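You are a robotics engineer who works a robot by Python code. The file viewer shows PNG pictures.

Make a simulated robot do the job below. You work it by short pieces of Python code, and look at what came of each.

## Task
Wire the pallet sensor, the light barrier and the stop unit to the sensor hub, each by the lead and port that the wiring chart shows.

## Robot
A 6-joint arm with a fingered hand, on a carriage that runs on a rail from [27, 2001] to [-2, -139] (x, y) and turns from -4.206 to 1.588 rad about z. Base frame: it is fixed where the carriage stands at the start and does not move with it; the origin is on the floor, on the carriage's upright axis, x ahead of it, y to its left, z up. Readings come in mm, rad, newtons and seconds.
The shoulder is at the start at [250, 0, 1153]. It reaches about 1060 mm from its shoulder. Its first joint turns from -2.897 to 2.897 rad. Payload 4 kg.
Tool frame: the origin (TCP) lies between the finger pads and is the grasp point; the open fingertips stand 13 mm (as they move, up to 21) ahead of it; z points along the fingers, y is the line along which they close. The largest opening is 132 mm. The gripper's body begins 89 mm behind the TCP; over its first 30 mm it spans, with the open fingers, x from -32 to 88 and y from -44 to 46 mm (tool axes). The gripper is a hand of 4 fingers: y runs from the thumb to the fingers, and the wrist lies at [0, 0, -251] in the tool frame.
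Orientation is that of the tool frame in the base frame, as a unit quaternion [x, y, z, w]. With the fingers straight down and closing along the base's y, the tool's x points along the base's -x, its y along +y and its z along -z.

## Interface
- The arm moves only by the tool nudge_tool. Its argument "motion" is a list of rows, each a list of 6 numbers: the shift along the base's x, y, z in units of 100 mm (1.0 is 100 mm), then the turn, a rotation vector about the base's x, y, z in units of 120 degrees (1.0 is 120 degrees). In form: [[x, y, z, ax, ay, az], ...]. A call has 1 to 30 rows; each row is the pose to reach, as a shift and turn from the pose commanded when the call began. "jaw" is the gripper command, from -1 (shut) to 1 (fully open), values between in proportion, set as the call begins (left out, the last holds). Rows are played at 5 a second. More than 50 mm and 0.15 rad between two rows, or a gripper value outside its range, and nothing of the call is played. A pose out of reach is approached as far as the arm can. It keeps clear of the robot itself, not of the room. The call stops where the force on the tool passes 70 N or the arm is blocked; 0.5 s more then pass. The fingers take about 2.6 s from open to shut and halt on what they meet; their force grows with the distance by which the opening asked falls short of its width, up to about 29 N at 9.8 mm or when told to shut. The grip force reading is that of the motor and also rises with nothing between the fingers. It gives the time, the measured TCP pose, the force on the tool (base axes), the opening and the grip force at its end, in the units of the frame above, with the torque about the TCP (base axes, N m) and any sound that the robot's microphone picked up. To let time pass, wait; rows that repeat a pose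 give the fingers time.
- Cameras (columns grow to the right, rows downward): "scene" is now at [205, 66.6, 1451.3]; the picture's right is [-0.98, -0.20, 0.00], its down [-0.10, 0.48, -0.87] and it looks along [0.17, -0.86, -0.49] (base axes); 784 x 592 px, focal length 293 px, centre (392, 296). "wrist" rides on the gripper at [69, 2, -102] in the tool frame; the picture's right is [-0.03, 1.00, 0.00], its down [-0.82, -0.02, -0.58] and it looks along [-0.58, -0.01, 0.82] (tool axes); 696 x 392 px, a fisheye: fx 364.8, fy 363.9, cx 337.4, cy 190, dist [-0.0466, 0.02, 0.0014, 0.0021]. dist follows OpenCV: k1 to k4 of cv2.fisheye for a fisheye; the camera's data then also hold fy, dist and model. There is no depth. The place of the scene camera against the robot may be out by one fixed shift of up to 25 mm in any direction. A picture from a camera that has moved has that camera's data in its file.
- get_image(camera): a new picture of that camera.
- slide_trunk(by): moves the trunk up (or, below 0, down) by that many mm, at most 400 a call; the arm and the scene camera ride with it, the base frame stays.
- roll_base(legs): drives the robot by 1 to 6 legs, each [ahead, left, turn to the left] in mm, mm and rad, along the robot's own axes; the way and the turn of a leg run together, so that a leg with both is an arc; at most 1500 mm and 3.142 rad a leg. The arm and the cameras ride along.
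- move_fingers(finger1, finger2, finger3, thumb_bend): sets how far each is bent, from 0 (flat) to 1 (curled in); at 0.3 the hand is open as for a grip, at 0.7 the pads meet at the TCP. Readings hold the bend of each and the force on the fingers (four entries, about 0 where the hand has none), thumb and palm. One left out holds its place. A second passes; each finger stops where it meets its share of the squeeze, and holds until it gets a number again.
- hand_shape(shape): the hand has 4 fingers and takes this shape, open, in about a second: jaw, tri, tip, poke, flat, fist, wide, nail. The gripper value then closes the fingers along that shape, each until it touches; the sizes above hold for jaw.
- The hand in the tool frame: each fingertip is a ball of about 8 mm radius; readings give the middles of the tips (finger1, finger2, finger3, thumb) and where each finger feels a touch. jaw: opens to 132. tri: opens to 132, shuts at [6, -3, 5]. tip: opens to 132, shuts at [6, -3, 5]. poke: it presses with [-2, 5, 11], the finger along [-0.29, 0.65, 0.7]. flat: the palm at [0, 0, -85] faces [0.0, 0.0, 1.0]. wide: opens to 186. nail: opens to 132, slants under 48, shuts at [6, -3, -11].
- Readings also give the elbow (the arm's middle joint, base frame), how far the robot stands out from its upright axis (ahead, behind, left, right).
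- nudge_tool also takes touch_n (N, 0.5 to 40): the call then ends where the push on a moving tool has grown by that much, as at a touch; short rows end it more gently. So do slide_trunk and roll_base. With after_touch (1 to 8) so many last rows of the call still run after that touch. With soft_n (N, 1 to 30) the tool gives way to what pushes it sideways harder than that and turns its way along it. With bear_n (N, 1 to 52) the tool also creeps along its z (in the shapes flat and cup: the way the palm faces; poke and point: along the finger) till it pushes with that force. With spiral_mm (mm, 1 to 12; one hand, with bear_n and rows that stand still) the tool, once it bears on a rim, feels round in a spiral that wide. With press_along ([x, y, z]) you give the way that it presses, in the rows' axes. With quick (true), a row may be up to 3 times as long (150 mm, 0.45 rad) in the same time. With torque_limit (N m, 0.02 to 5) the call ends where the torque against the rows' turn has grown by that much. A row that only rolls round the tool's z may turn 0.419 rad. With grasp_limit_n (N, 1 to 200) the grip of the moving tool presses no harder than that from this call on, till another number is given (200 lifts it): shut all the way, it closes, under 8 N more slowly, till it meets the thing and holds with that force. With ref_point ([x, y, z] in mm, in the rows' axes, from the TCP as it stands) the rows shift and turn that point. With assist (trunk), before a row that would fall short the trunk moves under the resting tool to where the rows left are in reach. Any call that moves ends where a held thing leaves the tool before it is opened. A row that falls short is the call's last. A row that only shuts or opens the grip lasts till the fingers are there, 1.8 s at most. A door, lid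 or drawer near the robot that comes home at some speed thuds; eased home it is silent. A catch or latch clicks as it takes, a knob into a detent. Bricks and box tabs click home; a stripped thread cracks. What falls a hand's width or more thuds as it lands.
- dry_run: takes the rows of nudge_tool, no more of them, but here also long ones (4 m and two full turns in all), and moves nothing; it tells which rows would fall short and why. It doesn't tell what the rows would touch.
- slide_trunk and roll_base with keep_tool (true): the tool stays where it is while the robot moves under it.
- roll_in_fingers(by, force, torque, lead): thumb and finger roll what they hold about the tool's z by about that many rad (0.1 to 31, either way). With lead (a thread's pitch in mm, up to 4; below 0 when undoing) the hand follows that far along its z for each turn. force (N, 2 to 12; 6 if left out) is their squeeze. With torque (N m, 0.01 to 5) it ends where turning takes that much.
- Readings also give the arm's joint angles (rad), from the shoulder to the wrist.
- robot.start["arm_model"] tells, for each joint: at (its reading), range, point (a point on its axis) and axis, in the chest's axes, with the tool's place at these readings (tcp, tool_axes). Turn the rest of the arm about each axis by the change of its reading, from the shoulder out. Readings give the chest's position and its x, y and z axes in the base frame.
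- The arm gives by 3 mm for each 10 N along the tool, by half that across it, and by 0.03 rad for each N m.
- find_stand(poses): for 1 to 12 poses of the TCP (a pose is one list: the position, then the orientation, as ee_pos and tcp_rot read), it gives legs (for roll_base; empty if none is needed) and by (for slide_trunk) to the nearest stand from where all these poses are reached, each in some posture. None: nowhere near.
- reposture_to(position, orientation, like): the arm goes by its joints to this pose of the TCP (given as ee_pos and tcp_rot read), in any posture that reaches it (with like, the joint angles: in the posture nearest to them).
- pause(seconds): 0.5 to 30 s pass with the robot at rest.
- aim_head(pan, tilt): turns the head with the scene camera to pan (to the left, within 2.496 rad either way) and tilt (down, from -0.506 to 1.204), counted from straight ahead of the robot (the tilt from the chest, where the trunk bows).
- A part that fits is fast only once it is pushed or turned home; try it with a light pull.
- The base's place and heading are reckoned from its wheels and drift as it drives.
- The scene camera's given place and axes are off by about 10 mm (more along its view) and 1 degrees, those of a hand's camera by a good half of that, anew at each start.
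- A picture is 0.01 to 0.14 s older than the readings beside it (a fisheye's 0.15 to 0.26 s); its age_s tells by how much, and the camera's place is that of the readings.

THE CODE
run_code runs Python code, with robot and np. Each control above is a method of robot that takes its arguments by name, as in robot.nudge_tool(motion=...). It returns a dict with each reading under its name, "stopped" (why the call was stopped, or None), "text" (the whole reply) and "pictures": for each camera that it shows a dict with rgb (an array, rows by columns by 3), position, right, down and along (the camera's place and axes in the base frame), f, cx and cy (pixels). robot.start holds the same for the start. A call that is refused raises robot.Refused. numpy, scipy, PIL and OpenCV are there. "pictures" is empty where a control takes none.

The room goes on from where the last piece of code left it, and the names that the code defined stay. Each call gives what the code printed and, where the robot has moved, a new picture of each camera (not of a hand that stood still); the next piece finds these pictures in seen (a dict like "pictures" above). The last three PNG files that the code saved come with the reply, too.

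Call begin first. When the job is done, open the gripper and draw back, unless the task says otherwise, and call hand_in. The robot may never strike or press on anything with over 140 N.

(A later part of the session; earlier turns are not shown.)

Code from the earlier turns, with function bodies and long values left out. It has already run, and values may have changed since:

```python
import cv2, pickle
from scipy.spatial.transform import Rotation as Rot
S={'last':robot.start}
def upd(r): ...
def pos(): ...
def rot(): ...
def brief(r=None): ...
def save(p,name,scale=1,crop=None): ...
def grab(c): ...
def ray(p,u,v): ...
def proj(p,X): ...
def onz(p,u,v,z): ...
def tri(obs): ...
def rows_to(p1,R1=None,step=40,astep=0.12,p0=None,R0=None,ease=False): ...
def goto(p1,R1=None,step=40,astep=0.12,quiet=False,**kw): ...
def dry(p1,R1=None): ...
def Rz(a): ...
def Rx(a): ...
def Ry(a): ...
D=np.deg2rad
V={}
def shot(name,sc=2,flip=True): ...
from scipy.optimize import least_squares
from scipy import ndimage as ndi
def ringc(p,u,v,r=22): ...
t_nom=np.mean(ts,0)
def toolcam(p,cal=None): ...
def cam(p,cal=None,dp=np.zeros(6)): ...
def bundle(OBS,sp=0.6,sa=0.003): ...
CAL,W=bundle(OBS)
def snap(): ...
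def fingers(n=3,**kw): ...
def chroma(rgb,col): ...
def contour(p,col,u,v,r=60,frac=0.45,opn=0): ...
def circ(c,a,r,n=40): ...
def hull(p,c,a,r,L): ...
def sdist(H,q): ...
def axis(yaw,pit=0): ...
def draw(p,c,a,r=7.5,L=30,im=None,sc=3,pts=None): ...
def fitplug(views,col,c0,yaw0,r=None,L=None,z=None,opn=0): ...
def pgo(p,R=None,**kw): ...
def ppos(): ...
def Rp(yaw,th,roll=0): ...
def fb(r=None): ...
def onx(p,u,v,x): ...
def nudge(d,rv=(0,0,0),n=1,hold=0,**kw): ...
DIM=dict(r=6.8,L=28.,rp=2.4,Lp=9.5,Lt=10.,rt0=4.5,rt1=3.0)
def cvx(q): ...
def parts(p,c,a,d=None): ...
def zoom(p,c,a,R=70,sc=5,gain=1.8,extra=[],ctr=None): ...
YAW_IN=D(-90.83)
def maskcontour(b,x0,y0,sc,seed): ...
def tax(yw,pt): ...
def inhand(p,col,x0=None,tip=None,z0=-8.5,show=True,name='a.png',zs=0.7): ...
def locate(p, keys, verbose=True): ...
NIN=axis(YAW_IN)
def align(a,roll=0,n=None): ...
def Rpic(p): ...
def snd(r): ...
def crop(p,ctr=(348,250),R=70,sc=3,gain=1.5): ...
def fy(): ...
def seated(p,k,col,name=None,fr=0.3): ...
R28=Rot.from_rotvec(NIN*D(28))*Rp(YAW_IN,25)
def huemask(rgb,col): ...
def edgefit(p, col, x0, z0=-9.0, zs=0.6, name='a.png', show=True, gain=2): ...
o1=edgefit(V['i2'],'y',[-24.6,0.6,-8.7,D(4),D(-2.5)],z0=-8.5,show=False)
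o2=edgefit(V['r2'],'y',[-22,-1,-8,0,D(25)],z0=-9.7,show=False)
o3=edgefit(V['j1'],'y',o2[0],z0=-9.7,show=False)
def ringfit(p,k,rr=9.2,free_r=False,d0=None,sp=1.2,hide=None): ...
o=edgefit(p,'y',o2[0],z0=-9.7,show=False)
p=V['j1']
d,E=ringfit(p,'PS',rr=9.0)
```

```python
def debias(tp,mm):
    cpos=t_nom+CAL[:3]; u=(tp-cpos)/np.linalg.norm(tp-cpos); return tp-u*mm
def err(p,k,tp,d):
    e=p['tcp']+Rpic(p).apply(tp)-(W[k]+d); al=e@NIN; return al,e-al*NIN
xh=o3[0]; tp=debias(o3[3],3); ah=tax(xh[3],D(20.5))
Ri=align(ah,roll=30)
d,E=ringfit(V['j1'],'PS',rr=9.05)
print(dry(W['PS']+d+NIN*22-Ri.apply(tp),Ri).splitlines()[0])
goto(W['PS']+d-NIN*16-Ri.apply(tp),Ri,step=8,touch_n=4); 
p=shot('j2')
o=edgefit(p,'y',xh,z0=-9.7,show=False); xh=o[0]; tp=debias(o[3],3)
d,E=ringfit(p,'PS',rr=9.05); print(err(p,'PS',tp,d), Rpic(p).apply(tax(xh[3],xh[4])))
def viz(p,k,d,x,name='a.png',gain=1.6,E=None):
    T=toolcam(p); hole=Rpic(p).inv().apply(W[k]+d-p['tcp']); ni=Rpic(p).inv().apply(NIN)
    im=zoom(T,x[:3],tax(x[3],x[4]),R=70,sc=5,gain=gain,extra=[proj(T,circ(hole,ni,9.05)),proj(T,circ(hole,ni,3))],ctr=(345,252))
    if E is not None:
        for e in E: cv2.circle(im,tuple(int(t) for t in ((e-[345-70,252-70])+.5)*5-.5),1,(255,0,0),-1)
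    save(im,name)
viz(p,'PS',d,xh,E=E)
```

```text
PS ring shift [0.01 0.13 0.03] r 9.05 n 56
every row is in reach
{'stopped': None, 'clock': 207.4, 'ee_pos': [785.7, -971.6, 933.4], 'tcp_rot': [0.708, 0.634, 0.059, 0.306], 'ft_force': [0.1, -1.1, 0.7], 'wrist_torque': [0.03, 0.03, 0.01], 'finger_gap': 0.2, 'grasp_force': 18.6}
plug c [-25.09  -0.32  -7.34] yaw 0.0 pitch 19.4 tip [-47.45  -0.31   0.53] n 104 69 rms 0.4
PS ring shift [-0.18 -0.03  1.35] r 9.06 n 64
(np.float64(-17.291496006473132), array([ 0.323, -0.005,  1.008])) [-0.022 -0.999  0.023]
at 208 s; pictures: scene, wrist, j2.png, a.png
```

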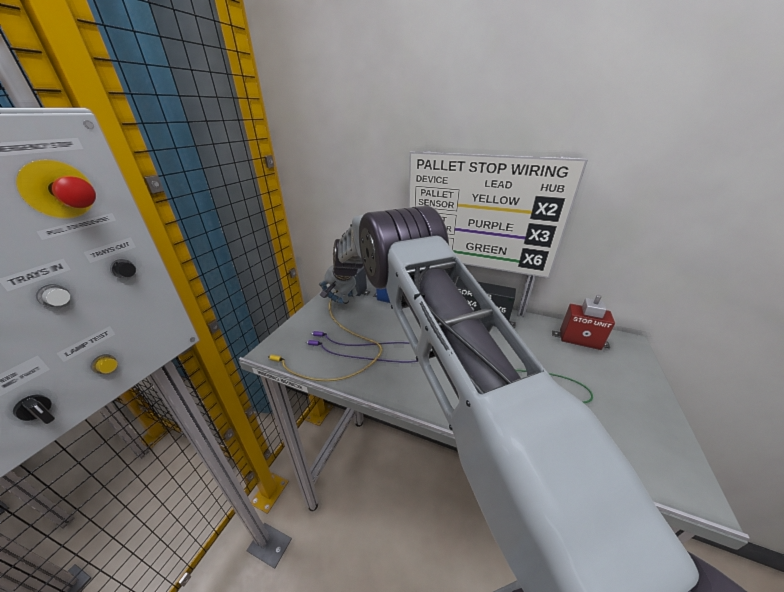

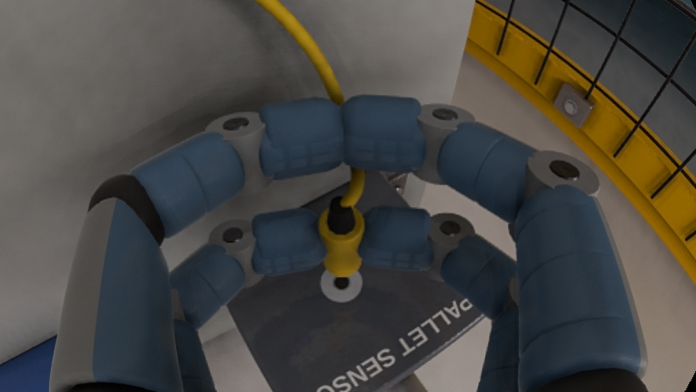

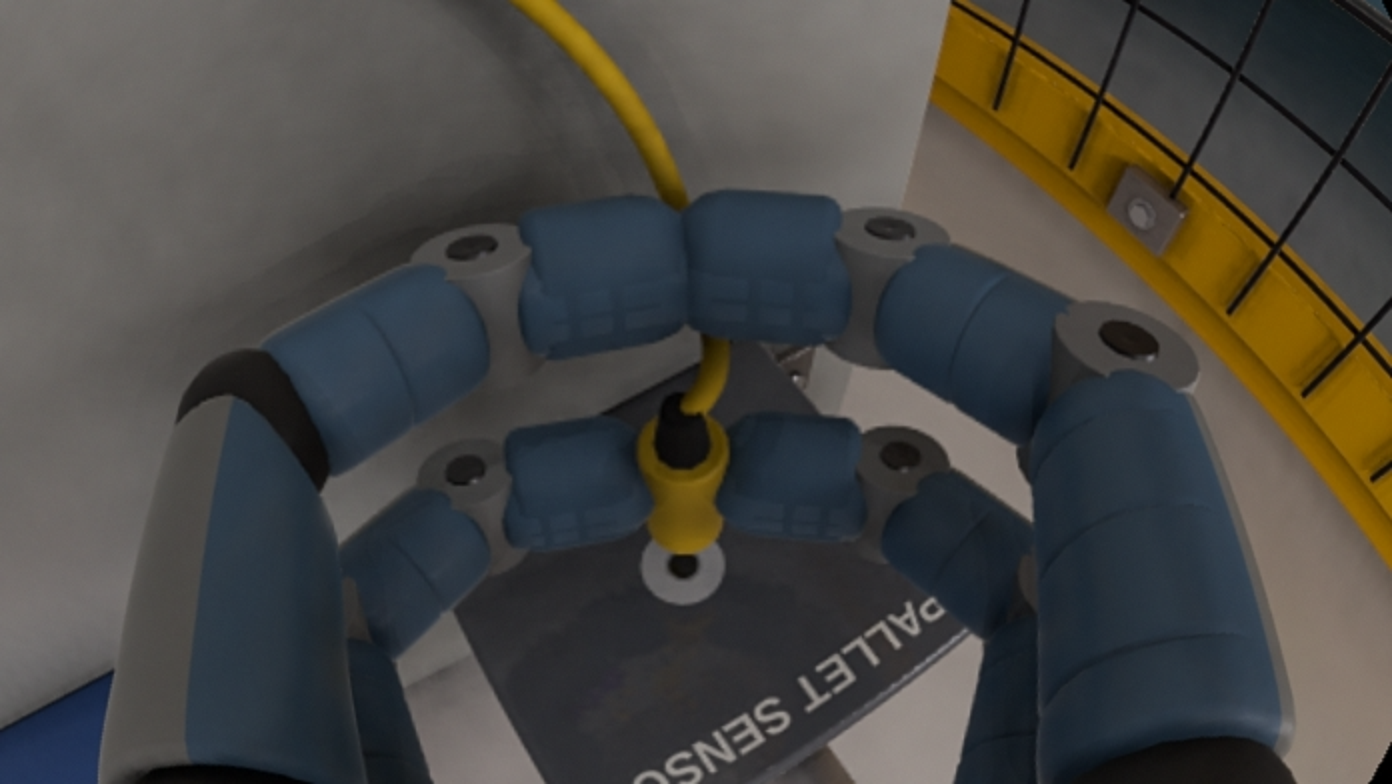

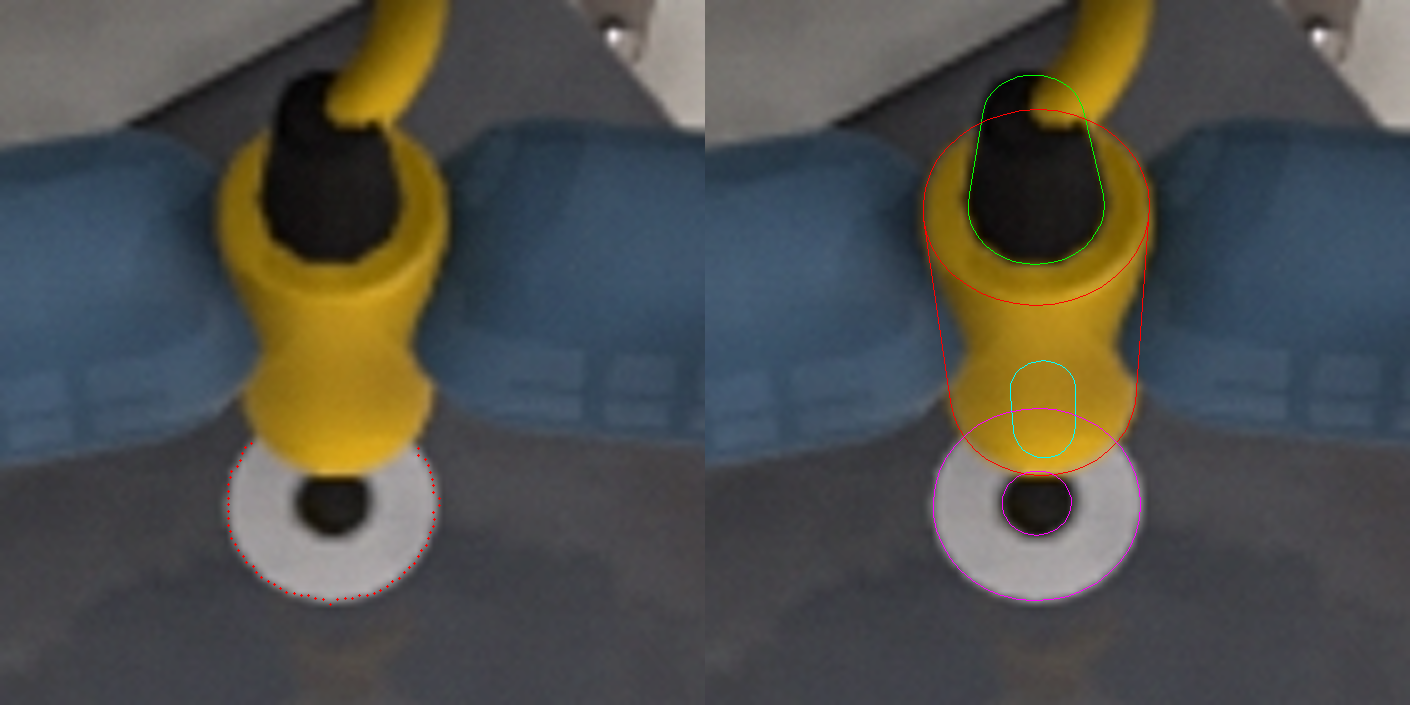

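```python
al,lat=err(p,'PS',tp,d)
nudge(-lat+NIN*(-al-6),n=4,touch_n=3)
p=shot('j3')
o=edgefit(p,'y',xh,z0=-9.7,show=False); xh=o[0]; tp=debias(o[3],3)
d,E=ringfit(p,'PS',rr=9.05); al,lat=err(p,'PS',tp,d); print(al,lat)
viz(p,'PS',d,xh,E=E); fb()
```

```text
plug c [-25.04  -0.34  -7.43] yaw -0.0 pitch 19.2 tip [-47.43  -0.36   0.36] n 97 69 rms 0.39
PS ring shift [0.   0.24 0.35] r 9.06 n 59
-5.145079603247363 [-0.644  0.009 -0.756]
{'ee_pos': [784.7, -983.5, 930.6], 'ft_force': [0.5, 0.5, -0.5], 'wrist_torque': [0.01, -0.03, 0.01], 'grasp_force': 17.7, 'bend': [0.76, 0.73, 0.73, 0.83], 'finger forces': [0.0, 14.1, 14.4, 0.1, 0.0, 0.0], 'fingertips': [[16.9, 4.9, -8.0], [-18.0, 11.6, -12.2], [-17.7, -12.7, -11.8], [17.9, -4.4, -10.4]], 'touch': [None, [-18.4, 6.4, -10.5], [-18.2, -6.7, -10.4], None]} []
at 210 s; pictures: scene, wrist, j3.png, a.png
```

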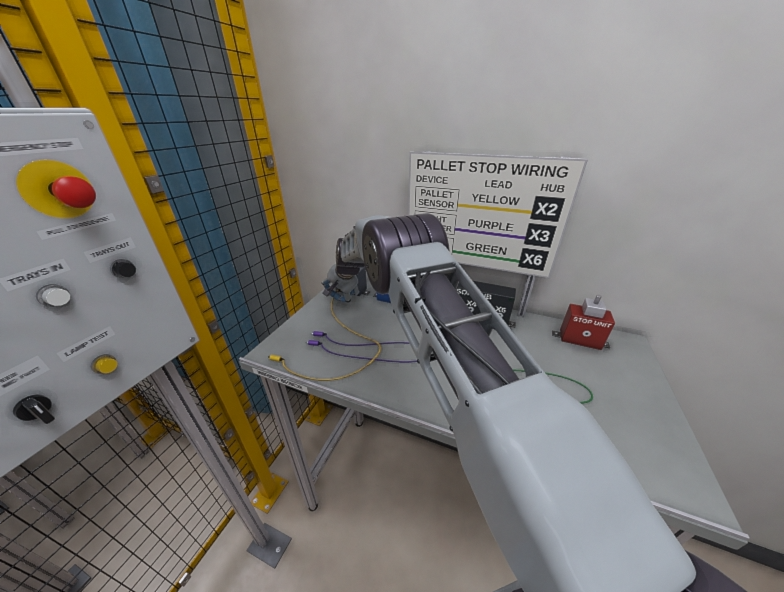

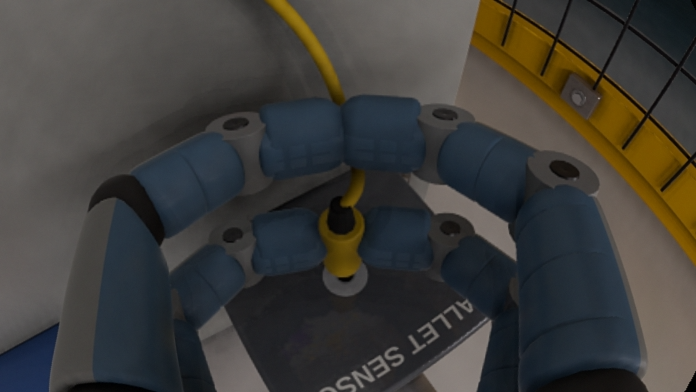

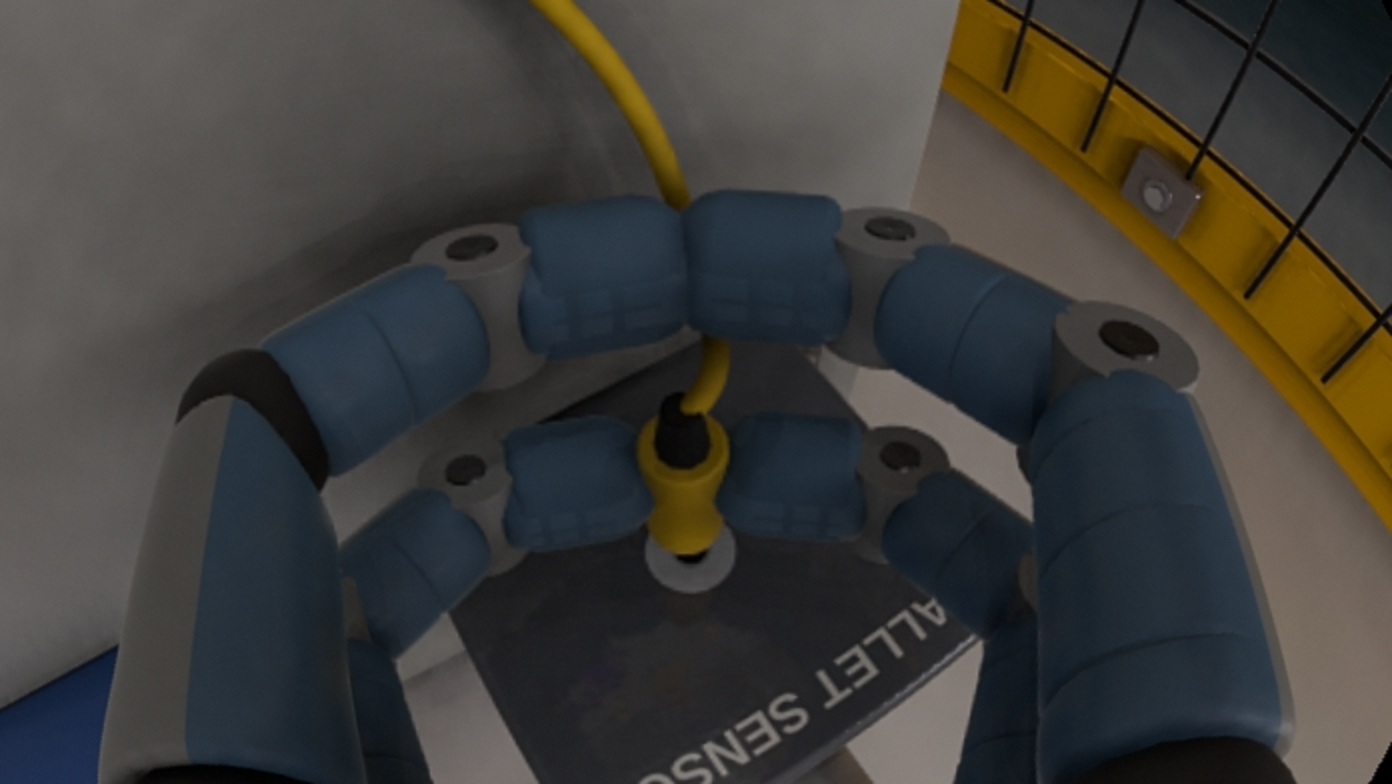

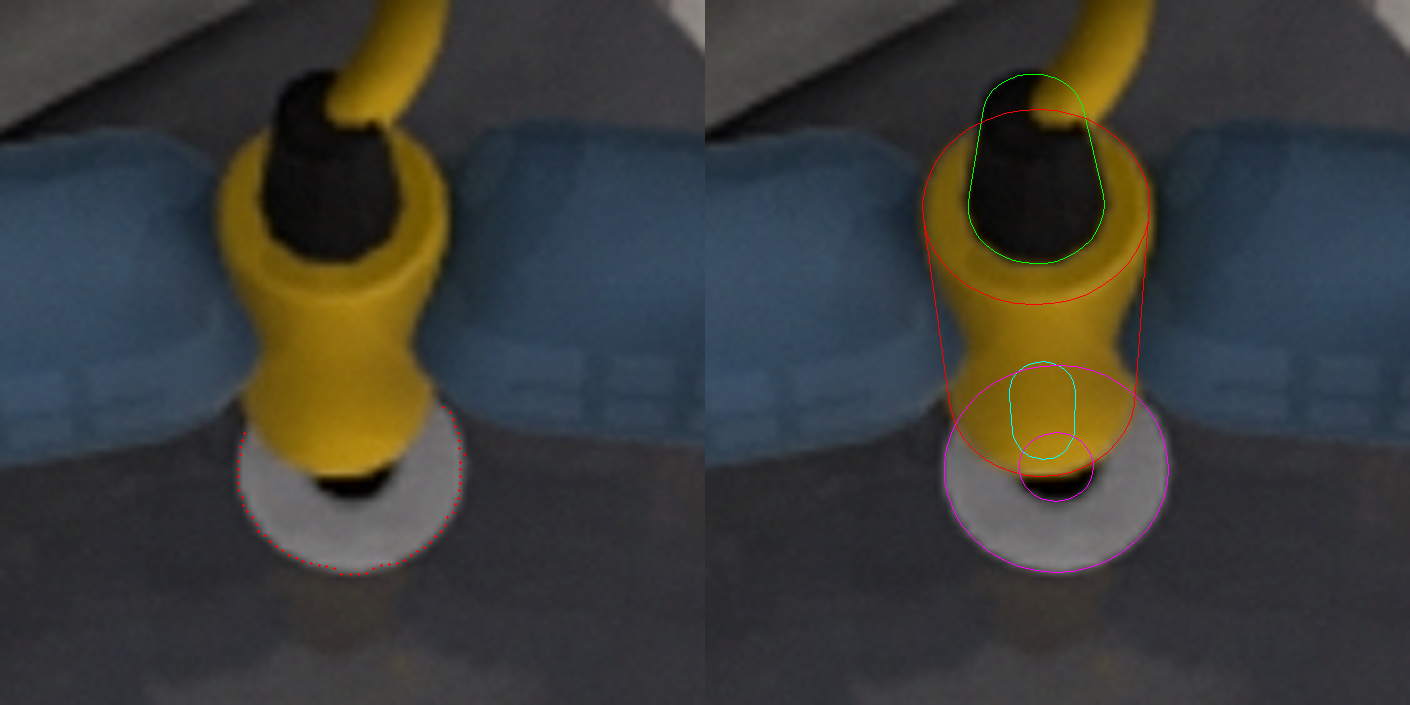

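```python
def feed(k,steps,fmax=12,lat0=np.zeros(3),ctr=(345,250)):
    ims=[]; 
    for i,st in enumerate(steps):
        r=nudge(NIN*st+(lat0 if i==0 else 0),n=int(np.ceil(abs(st))),hold=2)
        depth=(pos()+rot().apply(tp)-W[k])@NIN
        print(round(depth,1),snd(r)); ims.append(crop(grab('wrist'),sc=2,ctr=ctr,gain=1.8))
        F=np.array(r.get('mean force',r['ft_force']))
        if r['stopped'] or F[1]>fmax or np.hypot(F[0],F[2])>3 or any('snap' in l for l in snd(r)): break
    save(np.hstack(ims),'a.png'); return r
r=feed('PS',(3,3,2,2),lat0=-lat,fmax=5)
```

```text
-1.5 ['mean force: [0.69, 0.22, 0.46]']
0.2 ['mean force: [0.49, 0.53, -0.42]']
2.1 ['mean force: [-0.37, 2.81, -0.13]']
2.6 ['mean force: [0.48, 4.32, -0.82]']
at 214 s; pictures: scene, wrist, a.png
```

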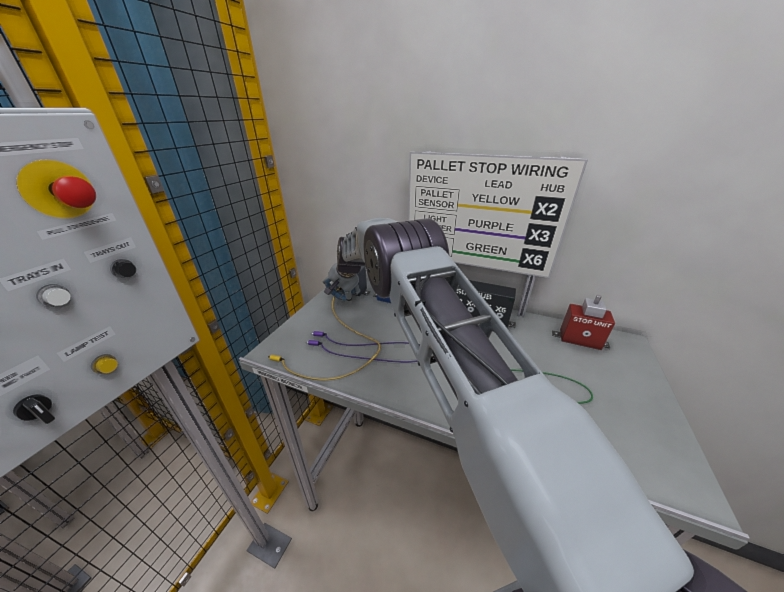

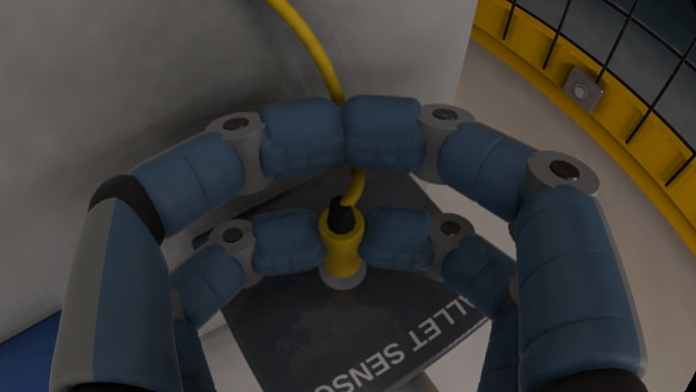

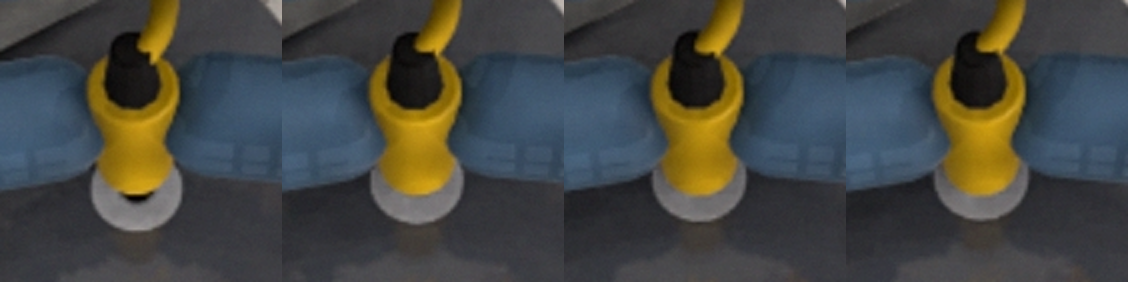

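```python
r=feed('PS',(3,3,3,3),fmax=14); fb()
```

```text
4.6 ['mean force: [-0.03, 7.58, -0.45]']
8.6 ['mean force: [0.26, 9.9, -0.69]']
10.5 ['mean force: [-0.17, 10.95, -0.39]', 'heard: snap']
{'ee_pos': [786.5, -999.4, 932.3], 'ft_force': [0.4, 11.1, -0.6], 'wrist_torque': [-0.09, -0.03, -0.12], 'grasp_force': 17.6, 'bend': [0.76, 0.74, 0.73, 0.83], 'finger forces': [0.0, 16.8, 17.6, 0.1, 0.0, 0.0], 'fingertips': [[16.9, 4.9, -8.0], [-18.0, 11.6, -12.2], [-17.7, -12.7, -11.8], [17.9, -4.4, -10.4]], 'touch': [None, [-19.1, 6.5, -10.1], [-19.1, -6.6, -9.5], None]} ['heard: snap']
at 218 s; pictures: scene, wrist, a.png
```

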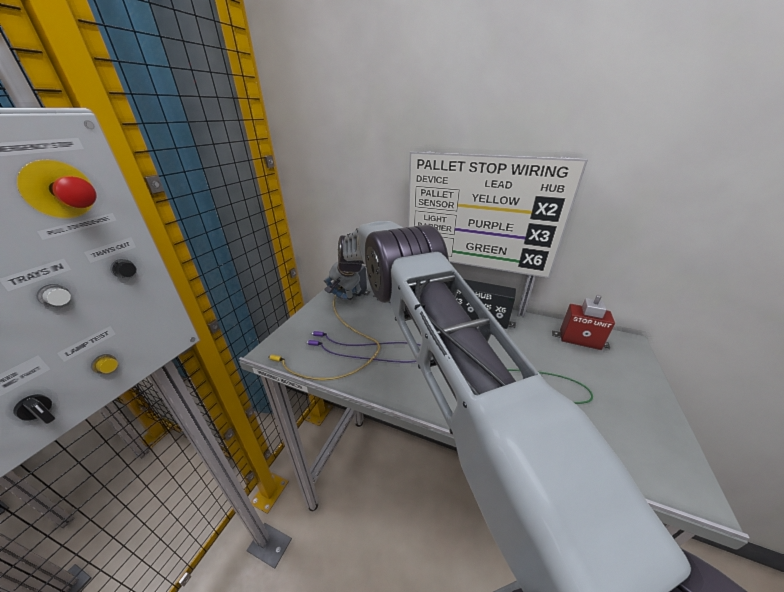

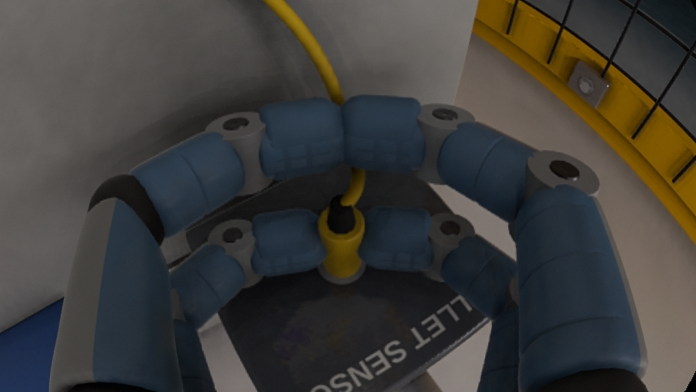

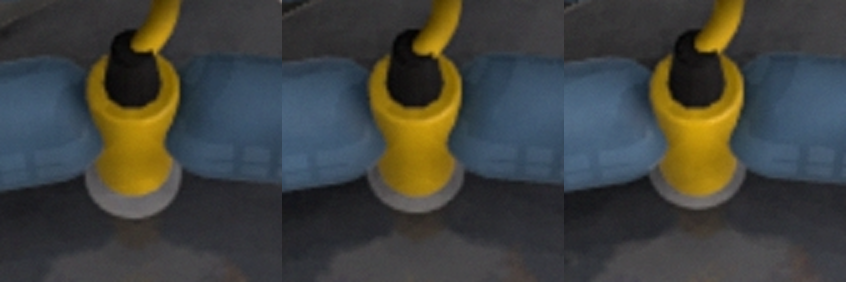

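```python
def MF(r): return np.array(r.get('mean force',r['ft_force']))
def finish(k):
    r=nudge(NIN*1.5,n=2,hold=2); print('home',MF(r),round((pos()+rot().apply(tp)-W[k])@NIN,1),snd(r)[1:])
    r=nudge(-NIN*(MF(r)[1]+2.5)*0.42,n=4,hold=2); print('pull',MF(r),round((pos()+rot().apply(tp)-W[k])@NIN,1),snd(r)[1:])
    r=nudge(NIN*(2-MF(r)[1])*0.42,n=2,hold=2); print('rest',MF(r),round((pos()+rot().apply(tp)-W[k])@NIN,1),snd(r)[1:])
finish('PS')
r=nudge([0,0,0],n=1,hold=5,jaw=-0.66); print(r['finger_gap'],snd(r))
p=shot('j4',sc=1.5)
```

```text
home [-0.62 13.81  0.18] 10.8 []
pull [ 1.33 -0.84 -0.59] 9.3 []
rest [-0.03 -0.94 -0.17] 9.3 []
22.9 ['mean force: [0.04, -0.3, 0.18]']
at 223 s; pictures: scene, wrist, j4.png
```

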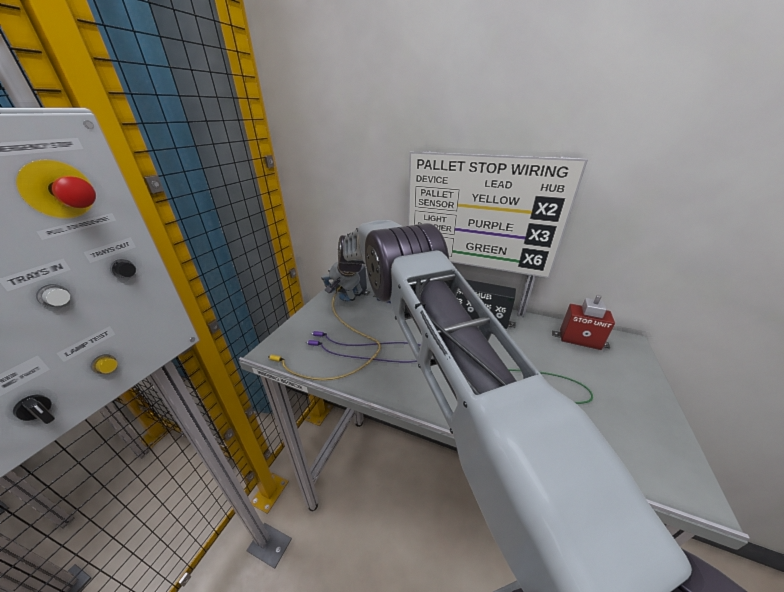

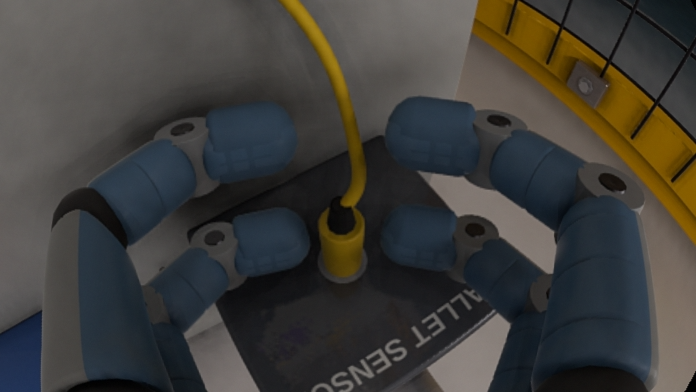

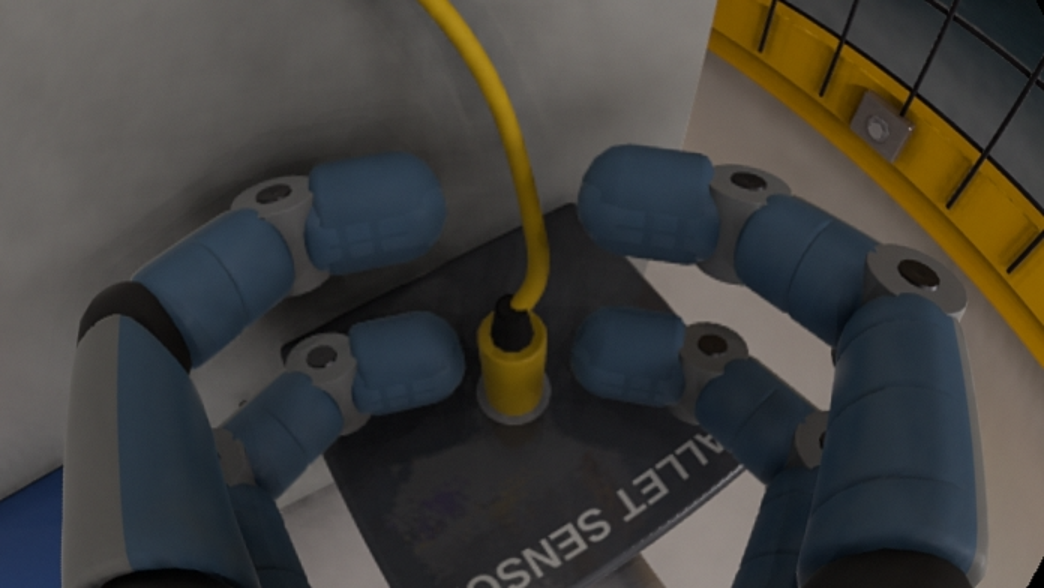

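```python
r=nudge(rot().apply([0,0,-60]),n=6); print(r['ft_force'],snd(r)); shot('j5',sc=1.5)
PIN=np.array([-18,0,-11.])
pgo([740,-860,1030],Rp(D(-45),15),step=30); shot('k0',sc=1.5)
pgo([775,-675,975],Rp(D(5),0),step=30); shot('k1')
```

```text
[-0.4, 0.1, 0.1] []
{'stopped': None, 'clock': 227.8, 'ee_pos': [728.6, -850.1, 1012.0], 'tcp_rot': [0.38, 0.915, -0.051, 0.123], 'ft_force': [-0.3, -0.1, 0.6], 'wrist_torque': [0.0, 0.01, -0.01], 'finger_gap': 22.9, 'grasp_force': 0.2}
{'stopped': None, 'clock': 230.3, 'ee_pos': [759.0, -674.2, 963.5], 'tcp_rot': [-0.044, 0.999, -0.002, 0.0], 'ft_force': [-1.5, 0.1, -0.9], 'wrist_torque': [0.02, 0.03, -0.03], 'finger_gap': 22.9, 'grasp_force': 0.0}
at 231 s; pictures: scene, wrist, j5.png, k0.png, k1.png
```

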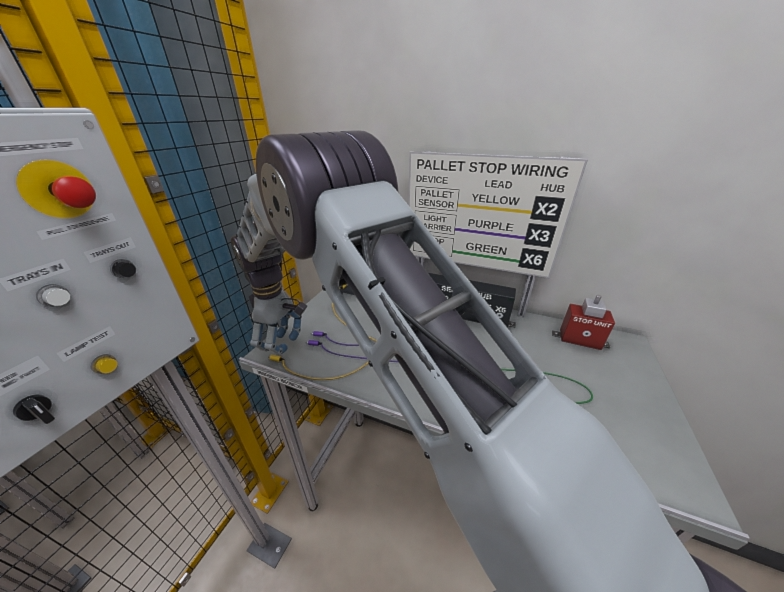

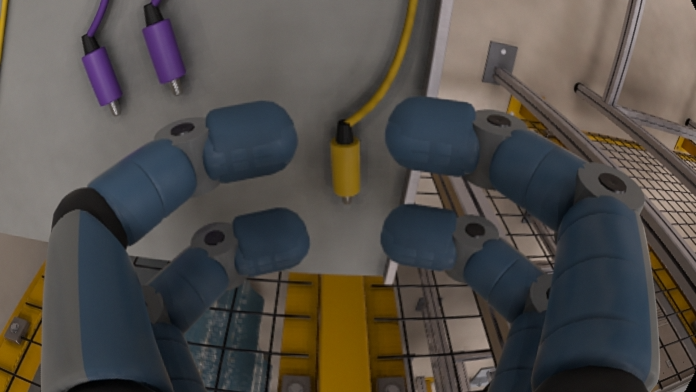

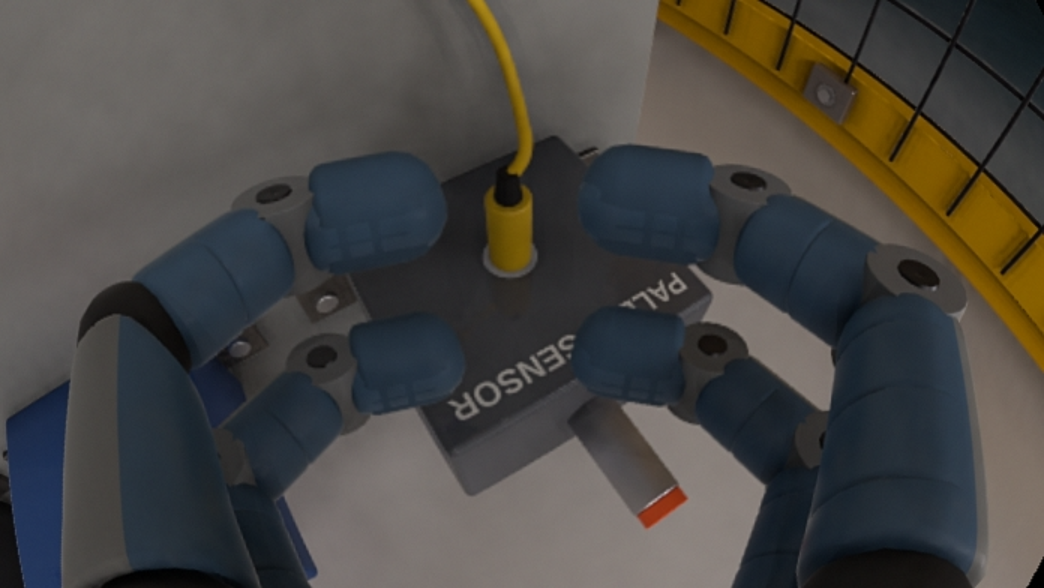

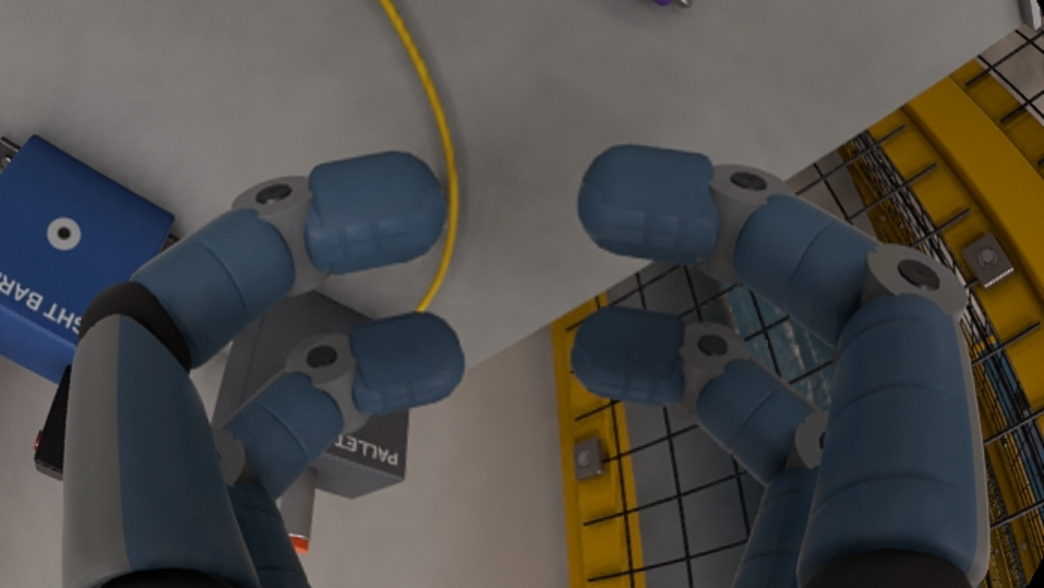

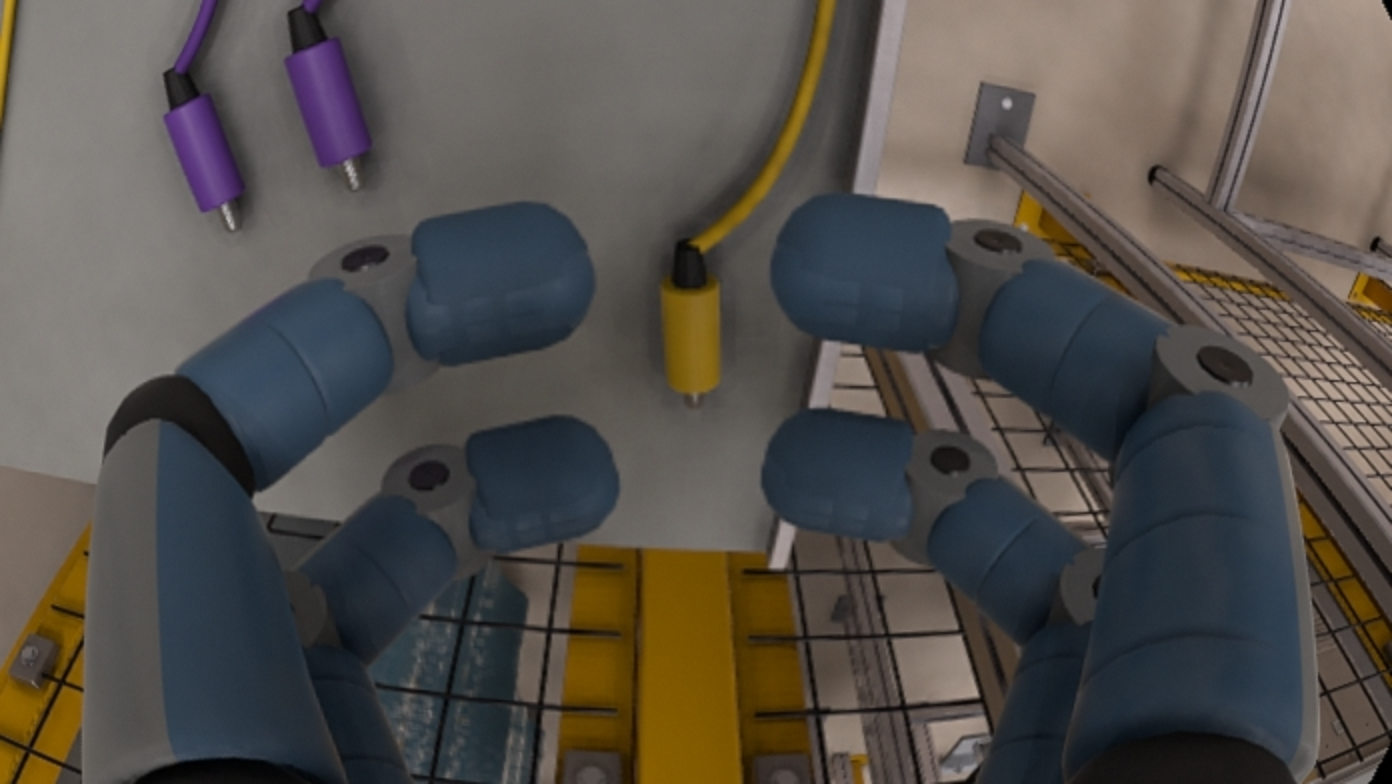

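```python
def findplug(n,col,u,v,yaw0,opn=0):
    c0=onz(cam(V[n]),u,v,908.3)
    c,yw,rr,LL,C,Q=fitplug([n],col,c0,yaw0,r=6.6,L=28,z=908.3,opn=opn)
    return c,yw
def hover(c,yw,col,name,h=20,back=2.0):
    pgo(c-back*axis(yw)+[0,0,h],Rp(yw,-2),step=20,quiet=True); p=shot(name,sc=1.5)
    c,yw,rr,LL,C,Q=fitplug([name],col,c,yw,r=6.6,L=28,z=908.3)
    save(draw(C[0],c,axis(yw),6.6,28,pts=Q[0]),name+'.png',0.5)
    d=c-back*axis(yw)-ppos(); print('offset',d); return c,yw,d
c,yw=findplug('k1','y',346,168,D(5))
c,yw,d=hover(c,yw,'y','k2')
r=nudge([d[0],d[1],915-ppos()[2]],n=7,touch_n=3); fb(); print(ppos())
side=np.array([np.sin(yw),-np.cos(yw),0])
r=nudge(side*16,n=8,touch_n=4); fb()
r=nudge(-side*3,n=1)
r=nudge([0,0,-10],n=8,touch_n=3); fb(); print(ppos())
p=shot('k3')
```

```text
y [ 791.2 -669.1  908.3] yaw 5.8 r 6.6 L 28 med 0.15
y [ 791.7 -668.5  908.3] yaw 5.7 r 6.6 L 28 med 0.22
offset [  0.262   0.44  -20.585]
{'ee_pos': [771.2, -672.4, 904.4], 'ft_force': [1.9, -0.2, -0.5], 'wrist_torque': [0.0, -0.02, -0.01], 'grasp_force': 0.2, 'bend': [0.69, 0.68, 0.69, 0.53], 'finger forces': [0.1, 0.0, 0.1, 0.0, 0.0, 0.0], 'fingertips': [[18.0, 18.6, -12.2], [-18.7, 18.8, -11.8], [-17.8, -19.0, -11.1], [18.2, -20.0, -10.5]], 'touch': None} []
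[ 789.467 -670.534  914.785]
{'ee_pos': [771.7, -687.8, 905.1], 'ft_force': [-0.3, -0.1, 0.2], 'wrist_torque': [-0.02, -0.01, -0.05], 'grasp_force': 0.1, 'bend': [0.69, 0.69, 0.69, 0.53], 'finger forces': [0.0, 0.1, 0.0, 0.1, 0.1, 0.0], 'fingertips': [[18.0, 18.6, -12.2], [-18.7, 18.8, -11.8], [-17.8, -19.0, -11.1], [18.2, -20.0, -10.5]], 'touch': None} []
{'ee_pos': [772.0, -684.9, 898.8], 'ft_force': [0.1, -0.8, 1.0], 'wrist_torque': [0.08, 0.0, -0.04], 'grasp_force': 0.2, 'bend': [0.69, 0.69, 0.69, 0.53], 'finger forces': [0.1, 1.1, 0.0, 0.0, 0.0, 0.0], 'fingertips': [[18.0, 18.6, -12.2], [-18.2, 19.2, -9.7], [-17.8, -19.0, -11.1], [18.2, -20.0, -10.5]], 'touch': [None, [-19.7, 44.6, -10.9], None, None]} ["stopped in row 8: the force on the tool changed by as much as was asked; the commanded pose now lies on the row's line, as far along as the tool got"]
[ 790.268 -683.055  909.187]
at 239 s; pictures: scene, wrist, k2.png, k3.png
```

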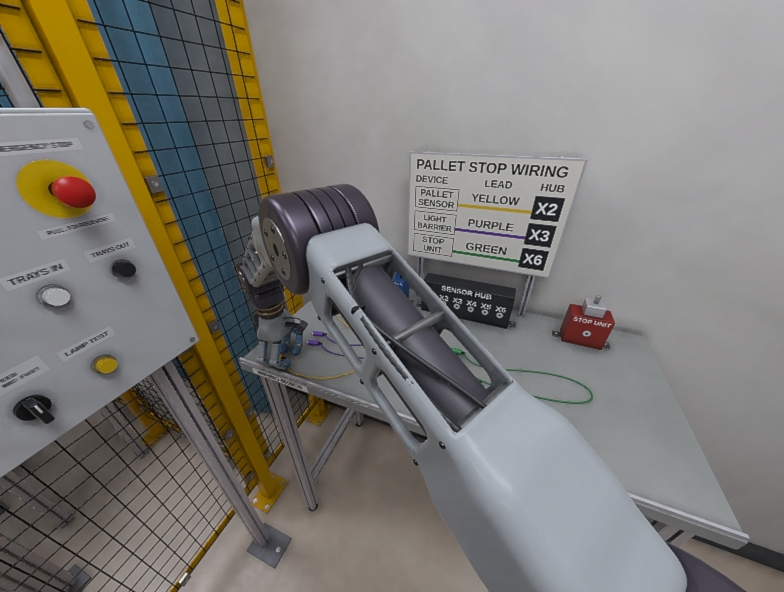

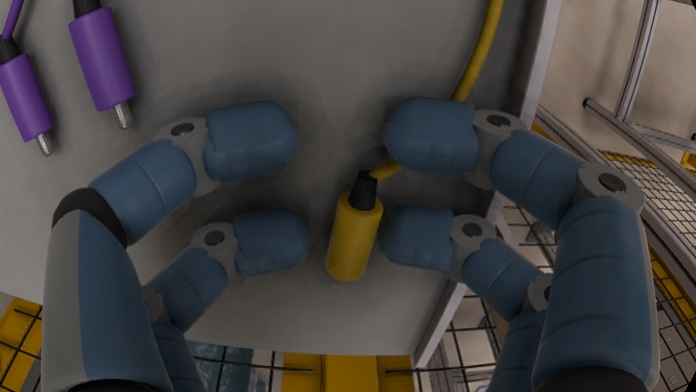

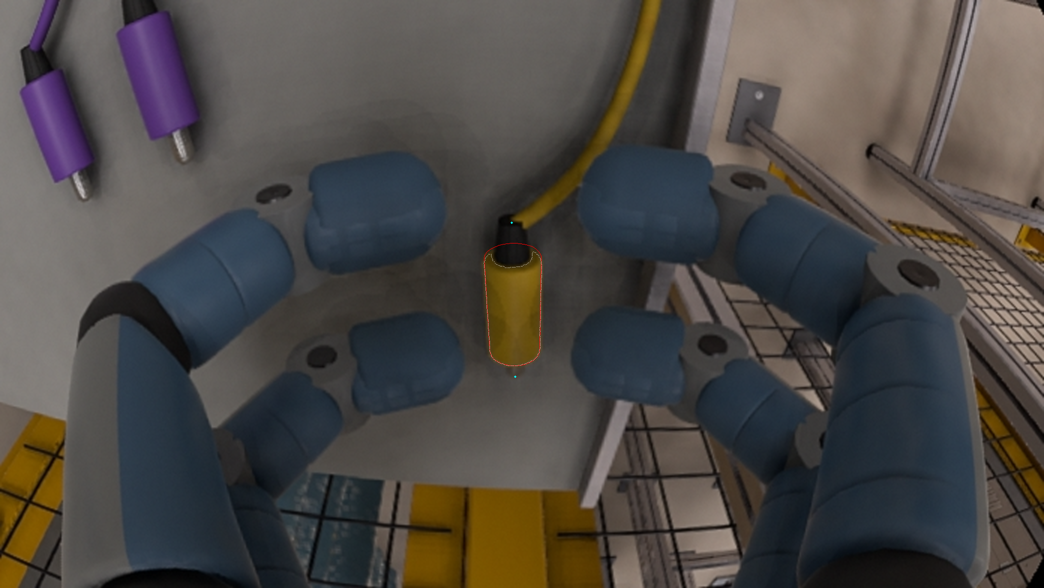

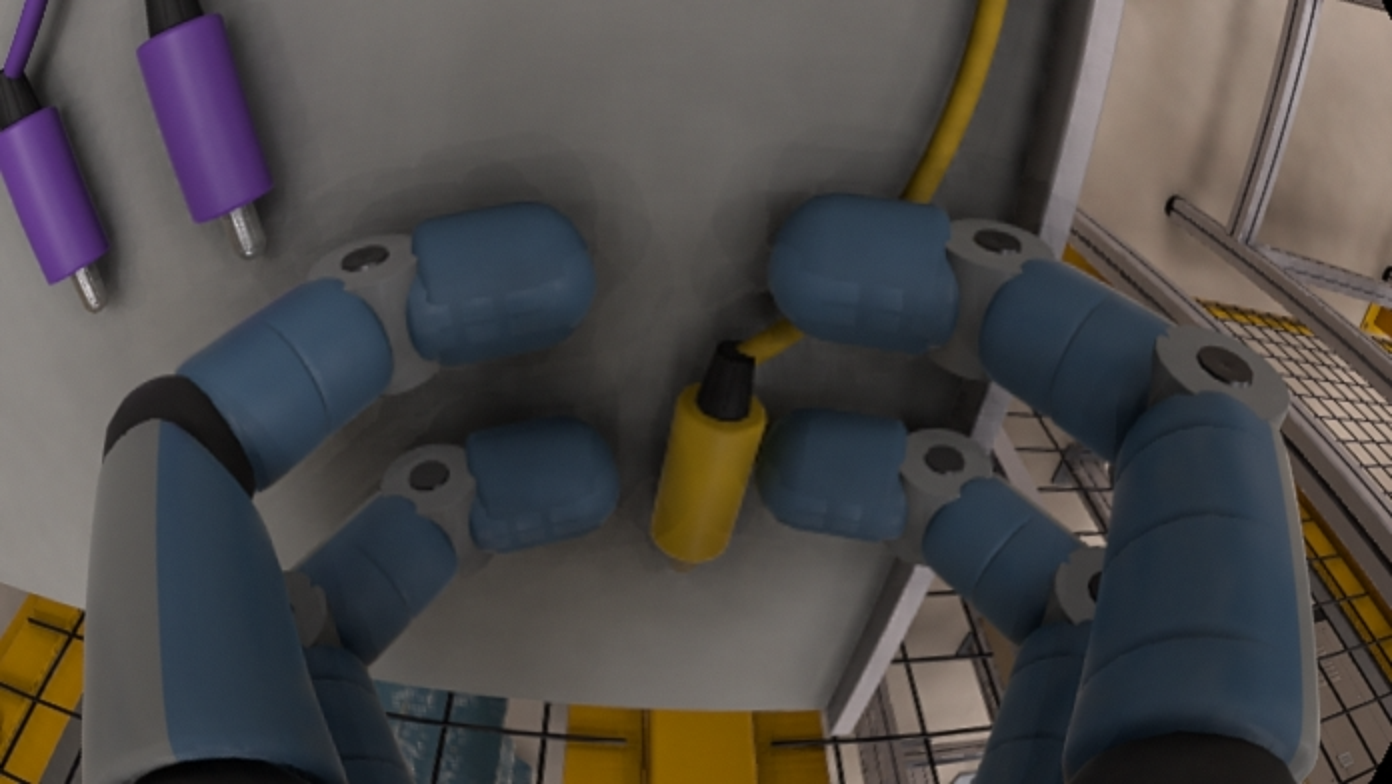

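```python
def grip_lift(col,name):
    r=nudge([0,0,0],n=1,hold=8,jaw=-1,grasp_limit_n=6,bear_n=3); fb()
    r=nudge([0,0,16],n=4); fb()
    if r['stopped'] or not r['touch']: shot(name); return None
    r=nudge([0,0,0],n=1,hold=6,jaw=-1,grasp_limit_n=12)
    r=nudge([0,0,0],n=1,hold=6,jaw=-1,grasp_limit_n=20); fb()
    p=shot(name,sc=1.5)
    return edgefit(p,col,[-23,0,-8.7,0,D(-2)],z0=-8.5)
o=grip_lift('y','k4')
```

```text
{'ee_pos': [772.3, -684.1, 897.2], 'ft_force': [-0.2, 1.0, 2.8], 'wrist_torque': [0.04, 0.03, -0.05], 'grasp_force': 6.2, 'bend': [0.76, 0.73, 0.72, 0.83], 'finger forces': [0.0, 4.8, 5.3, 0.1, 0.1, 0.0], 'fingertips': [[18.1, 5.1, -9.9], [-17.7, 12.1, -11.1], [-18.6, -12.7, -10.7], [18.7, -6.1, -9.6]], 'touch': [None, [-17.8, 7.3, -10.4], [-18.7, -6.8, -11.5], None]} []
{'ee_pos': [772.7, -683.5, 913.3], 'ft_force': [0.8, 0.1, 0.1], 'wrist_torque': [-0.01, 0.01, 0.02], 'grasp_force': 6.2, 'bend': [0.75, 0.73, 0.72, 0.83], 'finger forces': [0.0, 4.8, 4.8, 0.0, 0.1, 0.1], 'fingertips': [[18.1, 5.1, -9.9], [-17.7, 12.7, -10.9], [-18.6, -12.7, -10.7], [18.7, -6.1, -9.6]], 'touch': [None, [-17.5, 7.3, -11.1], [-19.6, -6.6, -11.1], None]} []
{'ee_pos': [772.6, -683.5, 912.8], 'ft_force': [-0.5, 0.6, -0.4], 'wrist_torque': [0.0, 0.01, -0.03], 'grasp_force': 19.7, 'bend': [0.76, 0.74, 0.73, 0.83], 'finger forces': [0.1, 16.2, 15.7, 0.1, 0.0, 0.1], 'fingertips': [[18.4, 4.1, -10.3], [-18.2, 10.9, -12.5], [-17.8, -12.8, -12.7], [18.7, -6.1, -9.6]], 'touch': [None, [-17.9, 7.4, -11.8], [-18.4, -6.0, -11.5], None]} []
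plug c [-22.86   0.08  -9.24] yaw -3.8 pitch -4.5 tip [-46.44  -1.49 -11.1 ] n 144 87 rms 0.48
at 249 s; pictures: scene, wrist, k4.png, a.png
```

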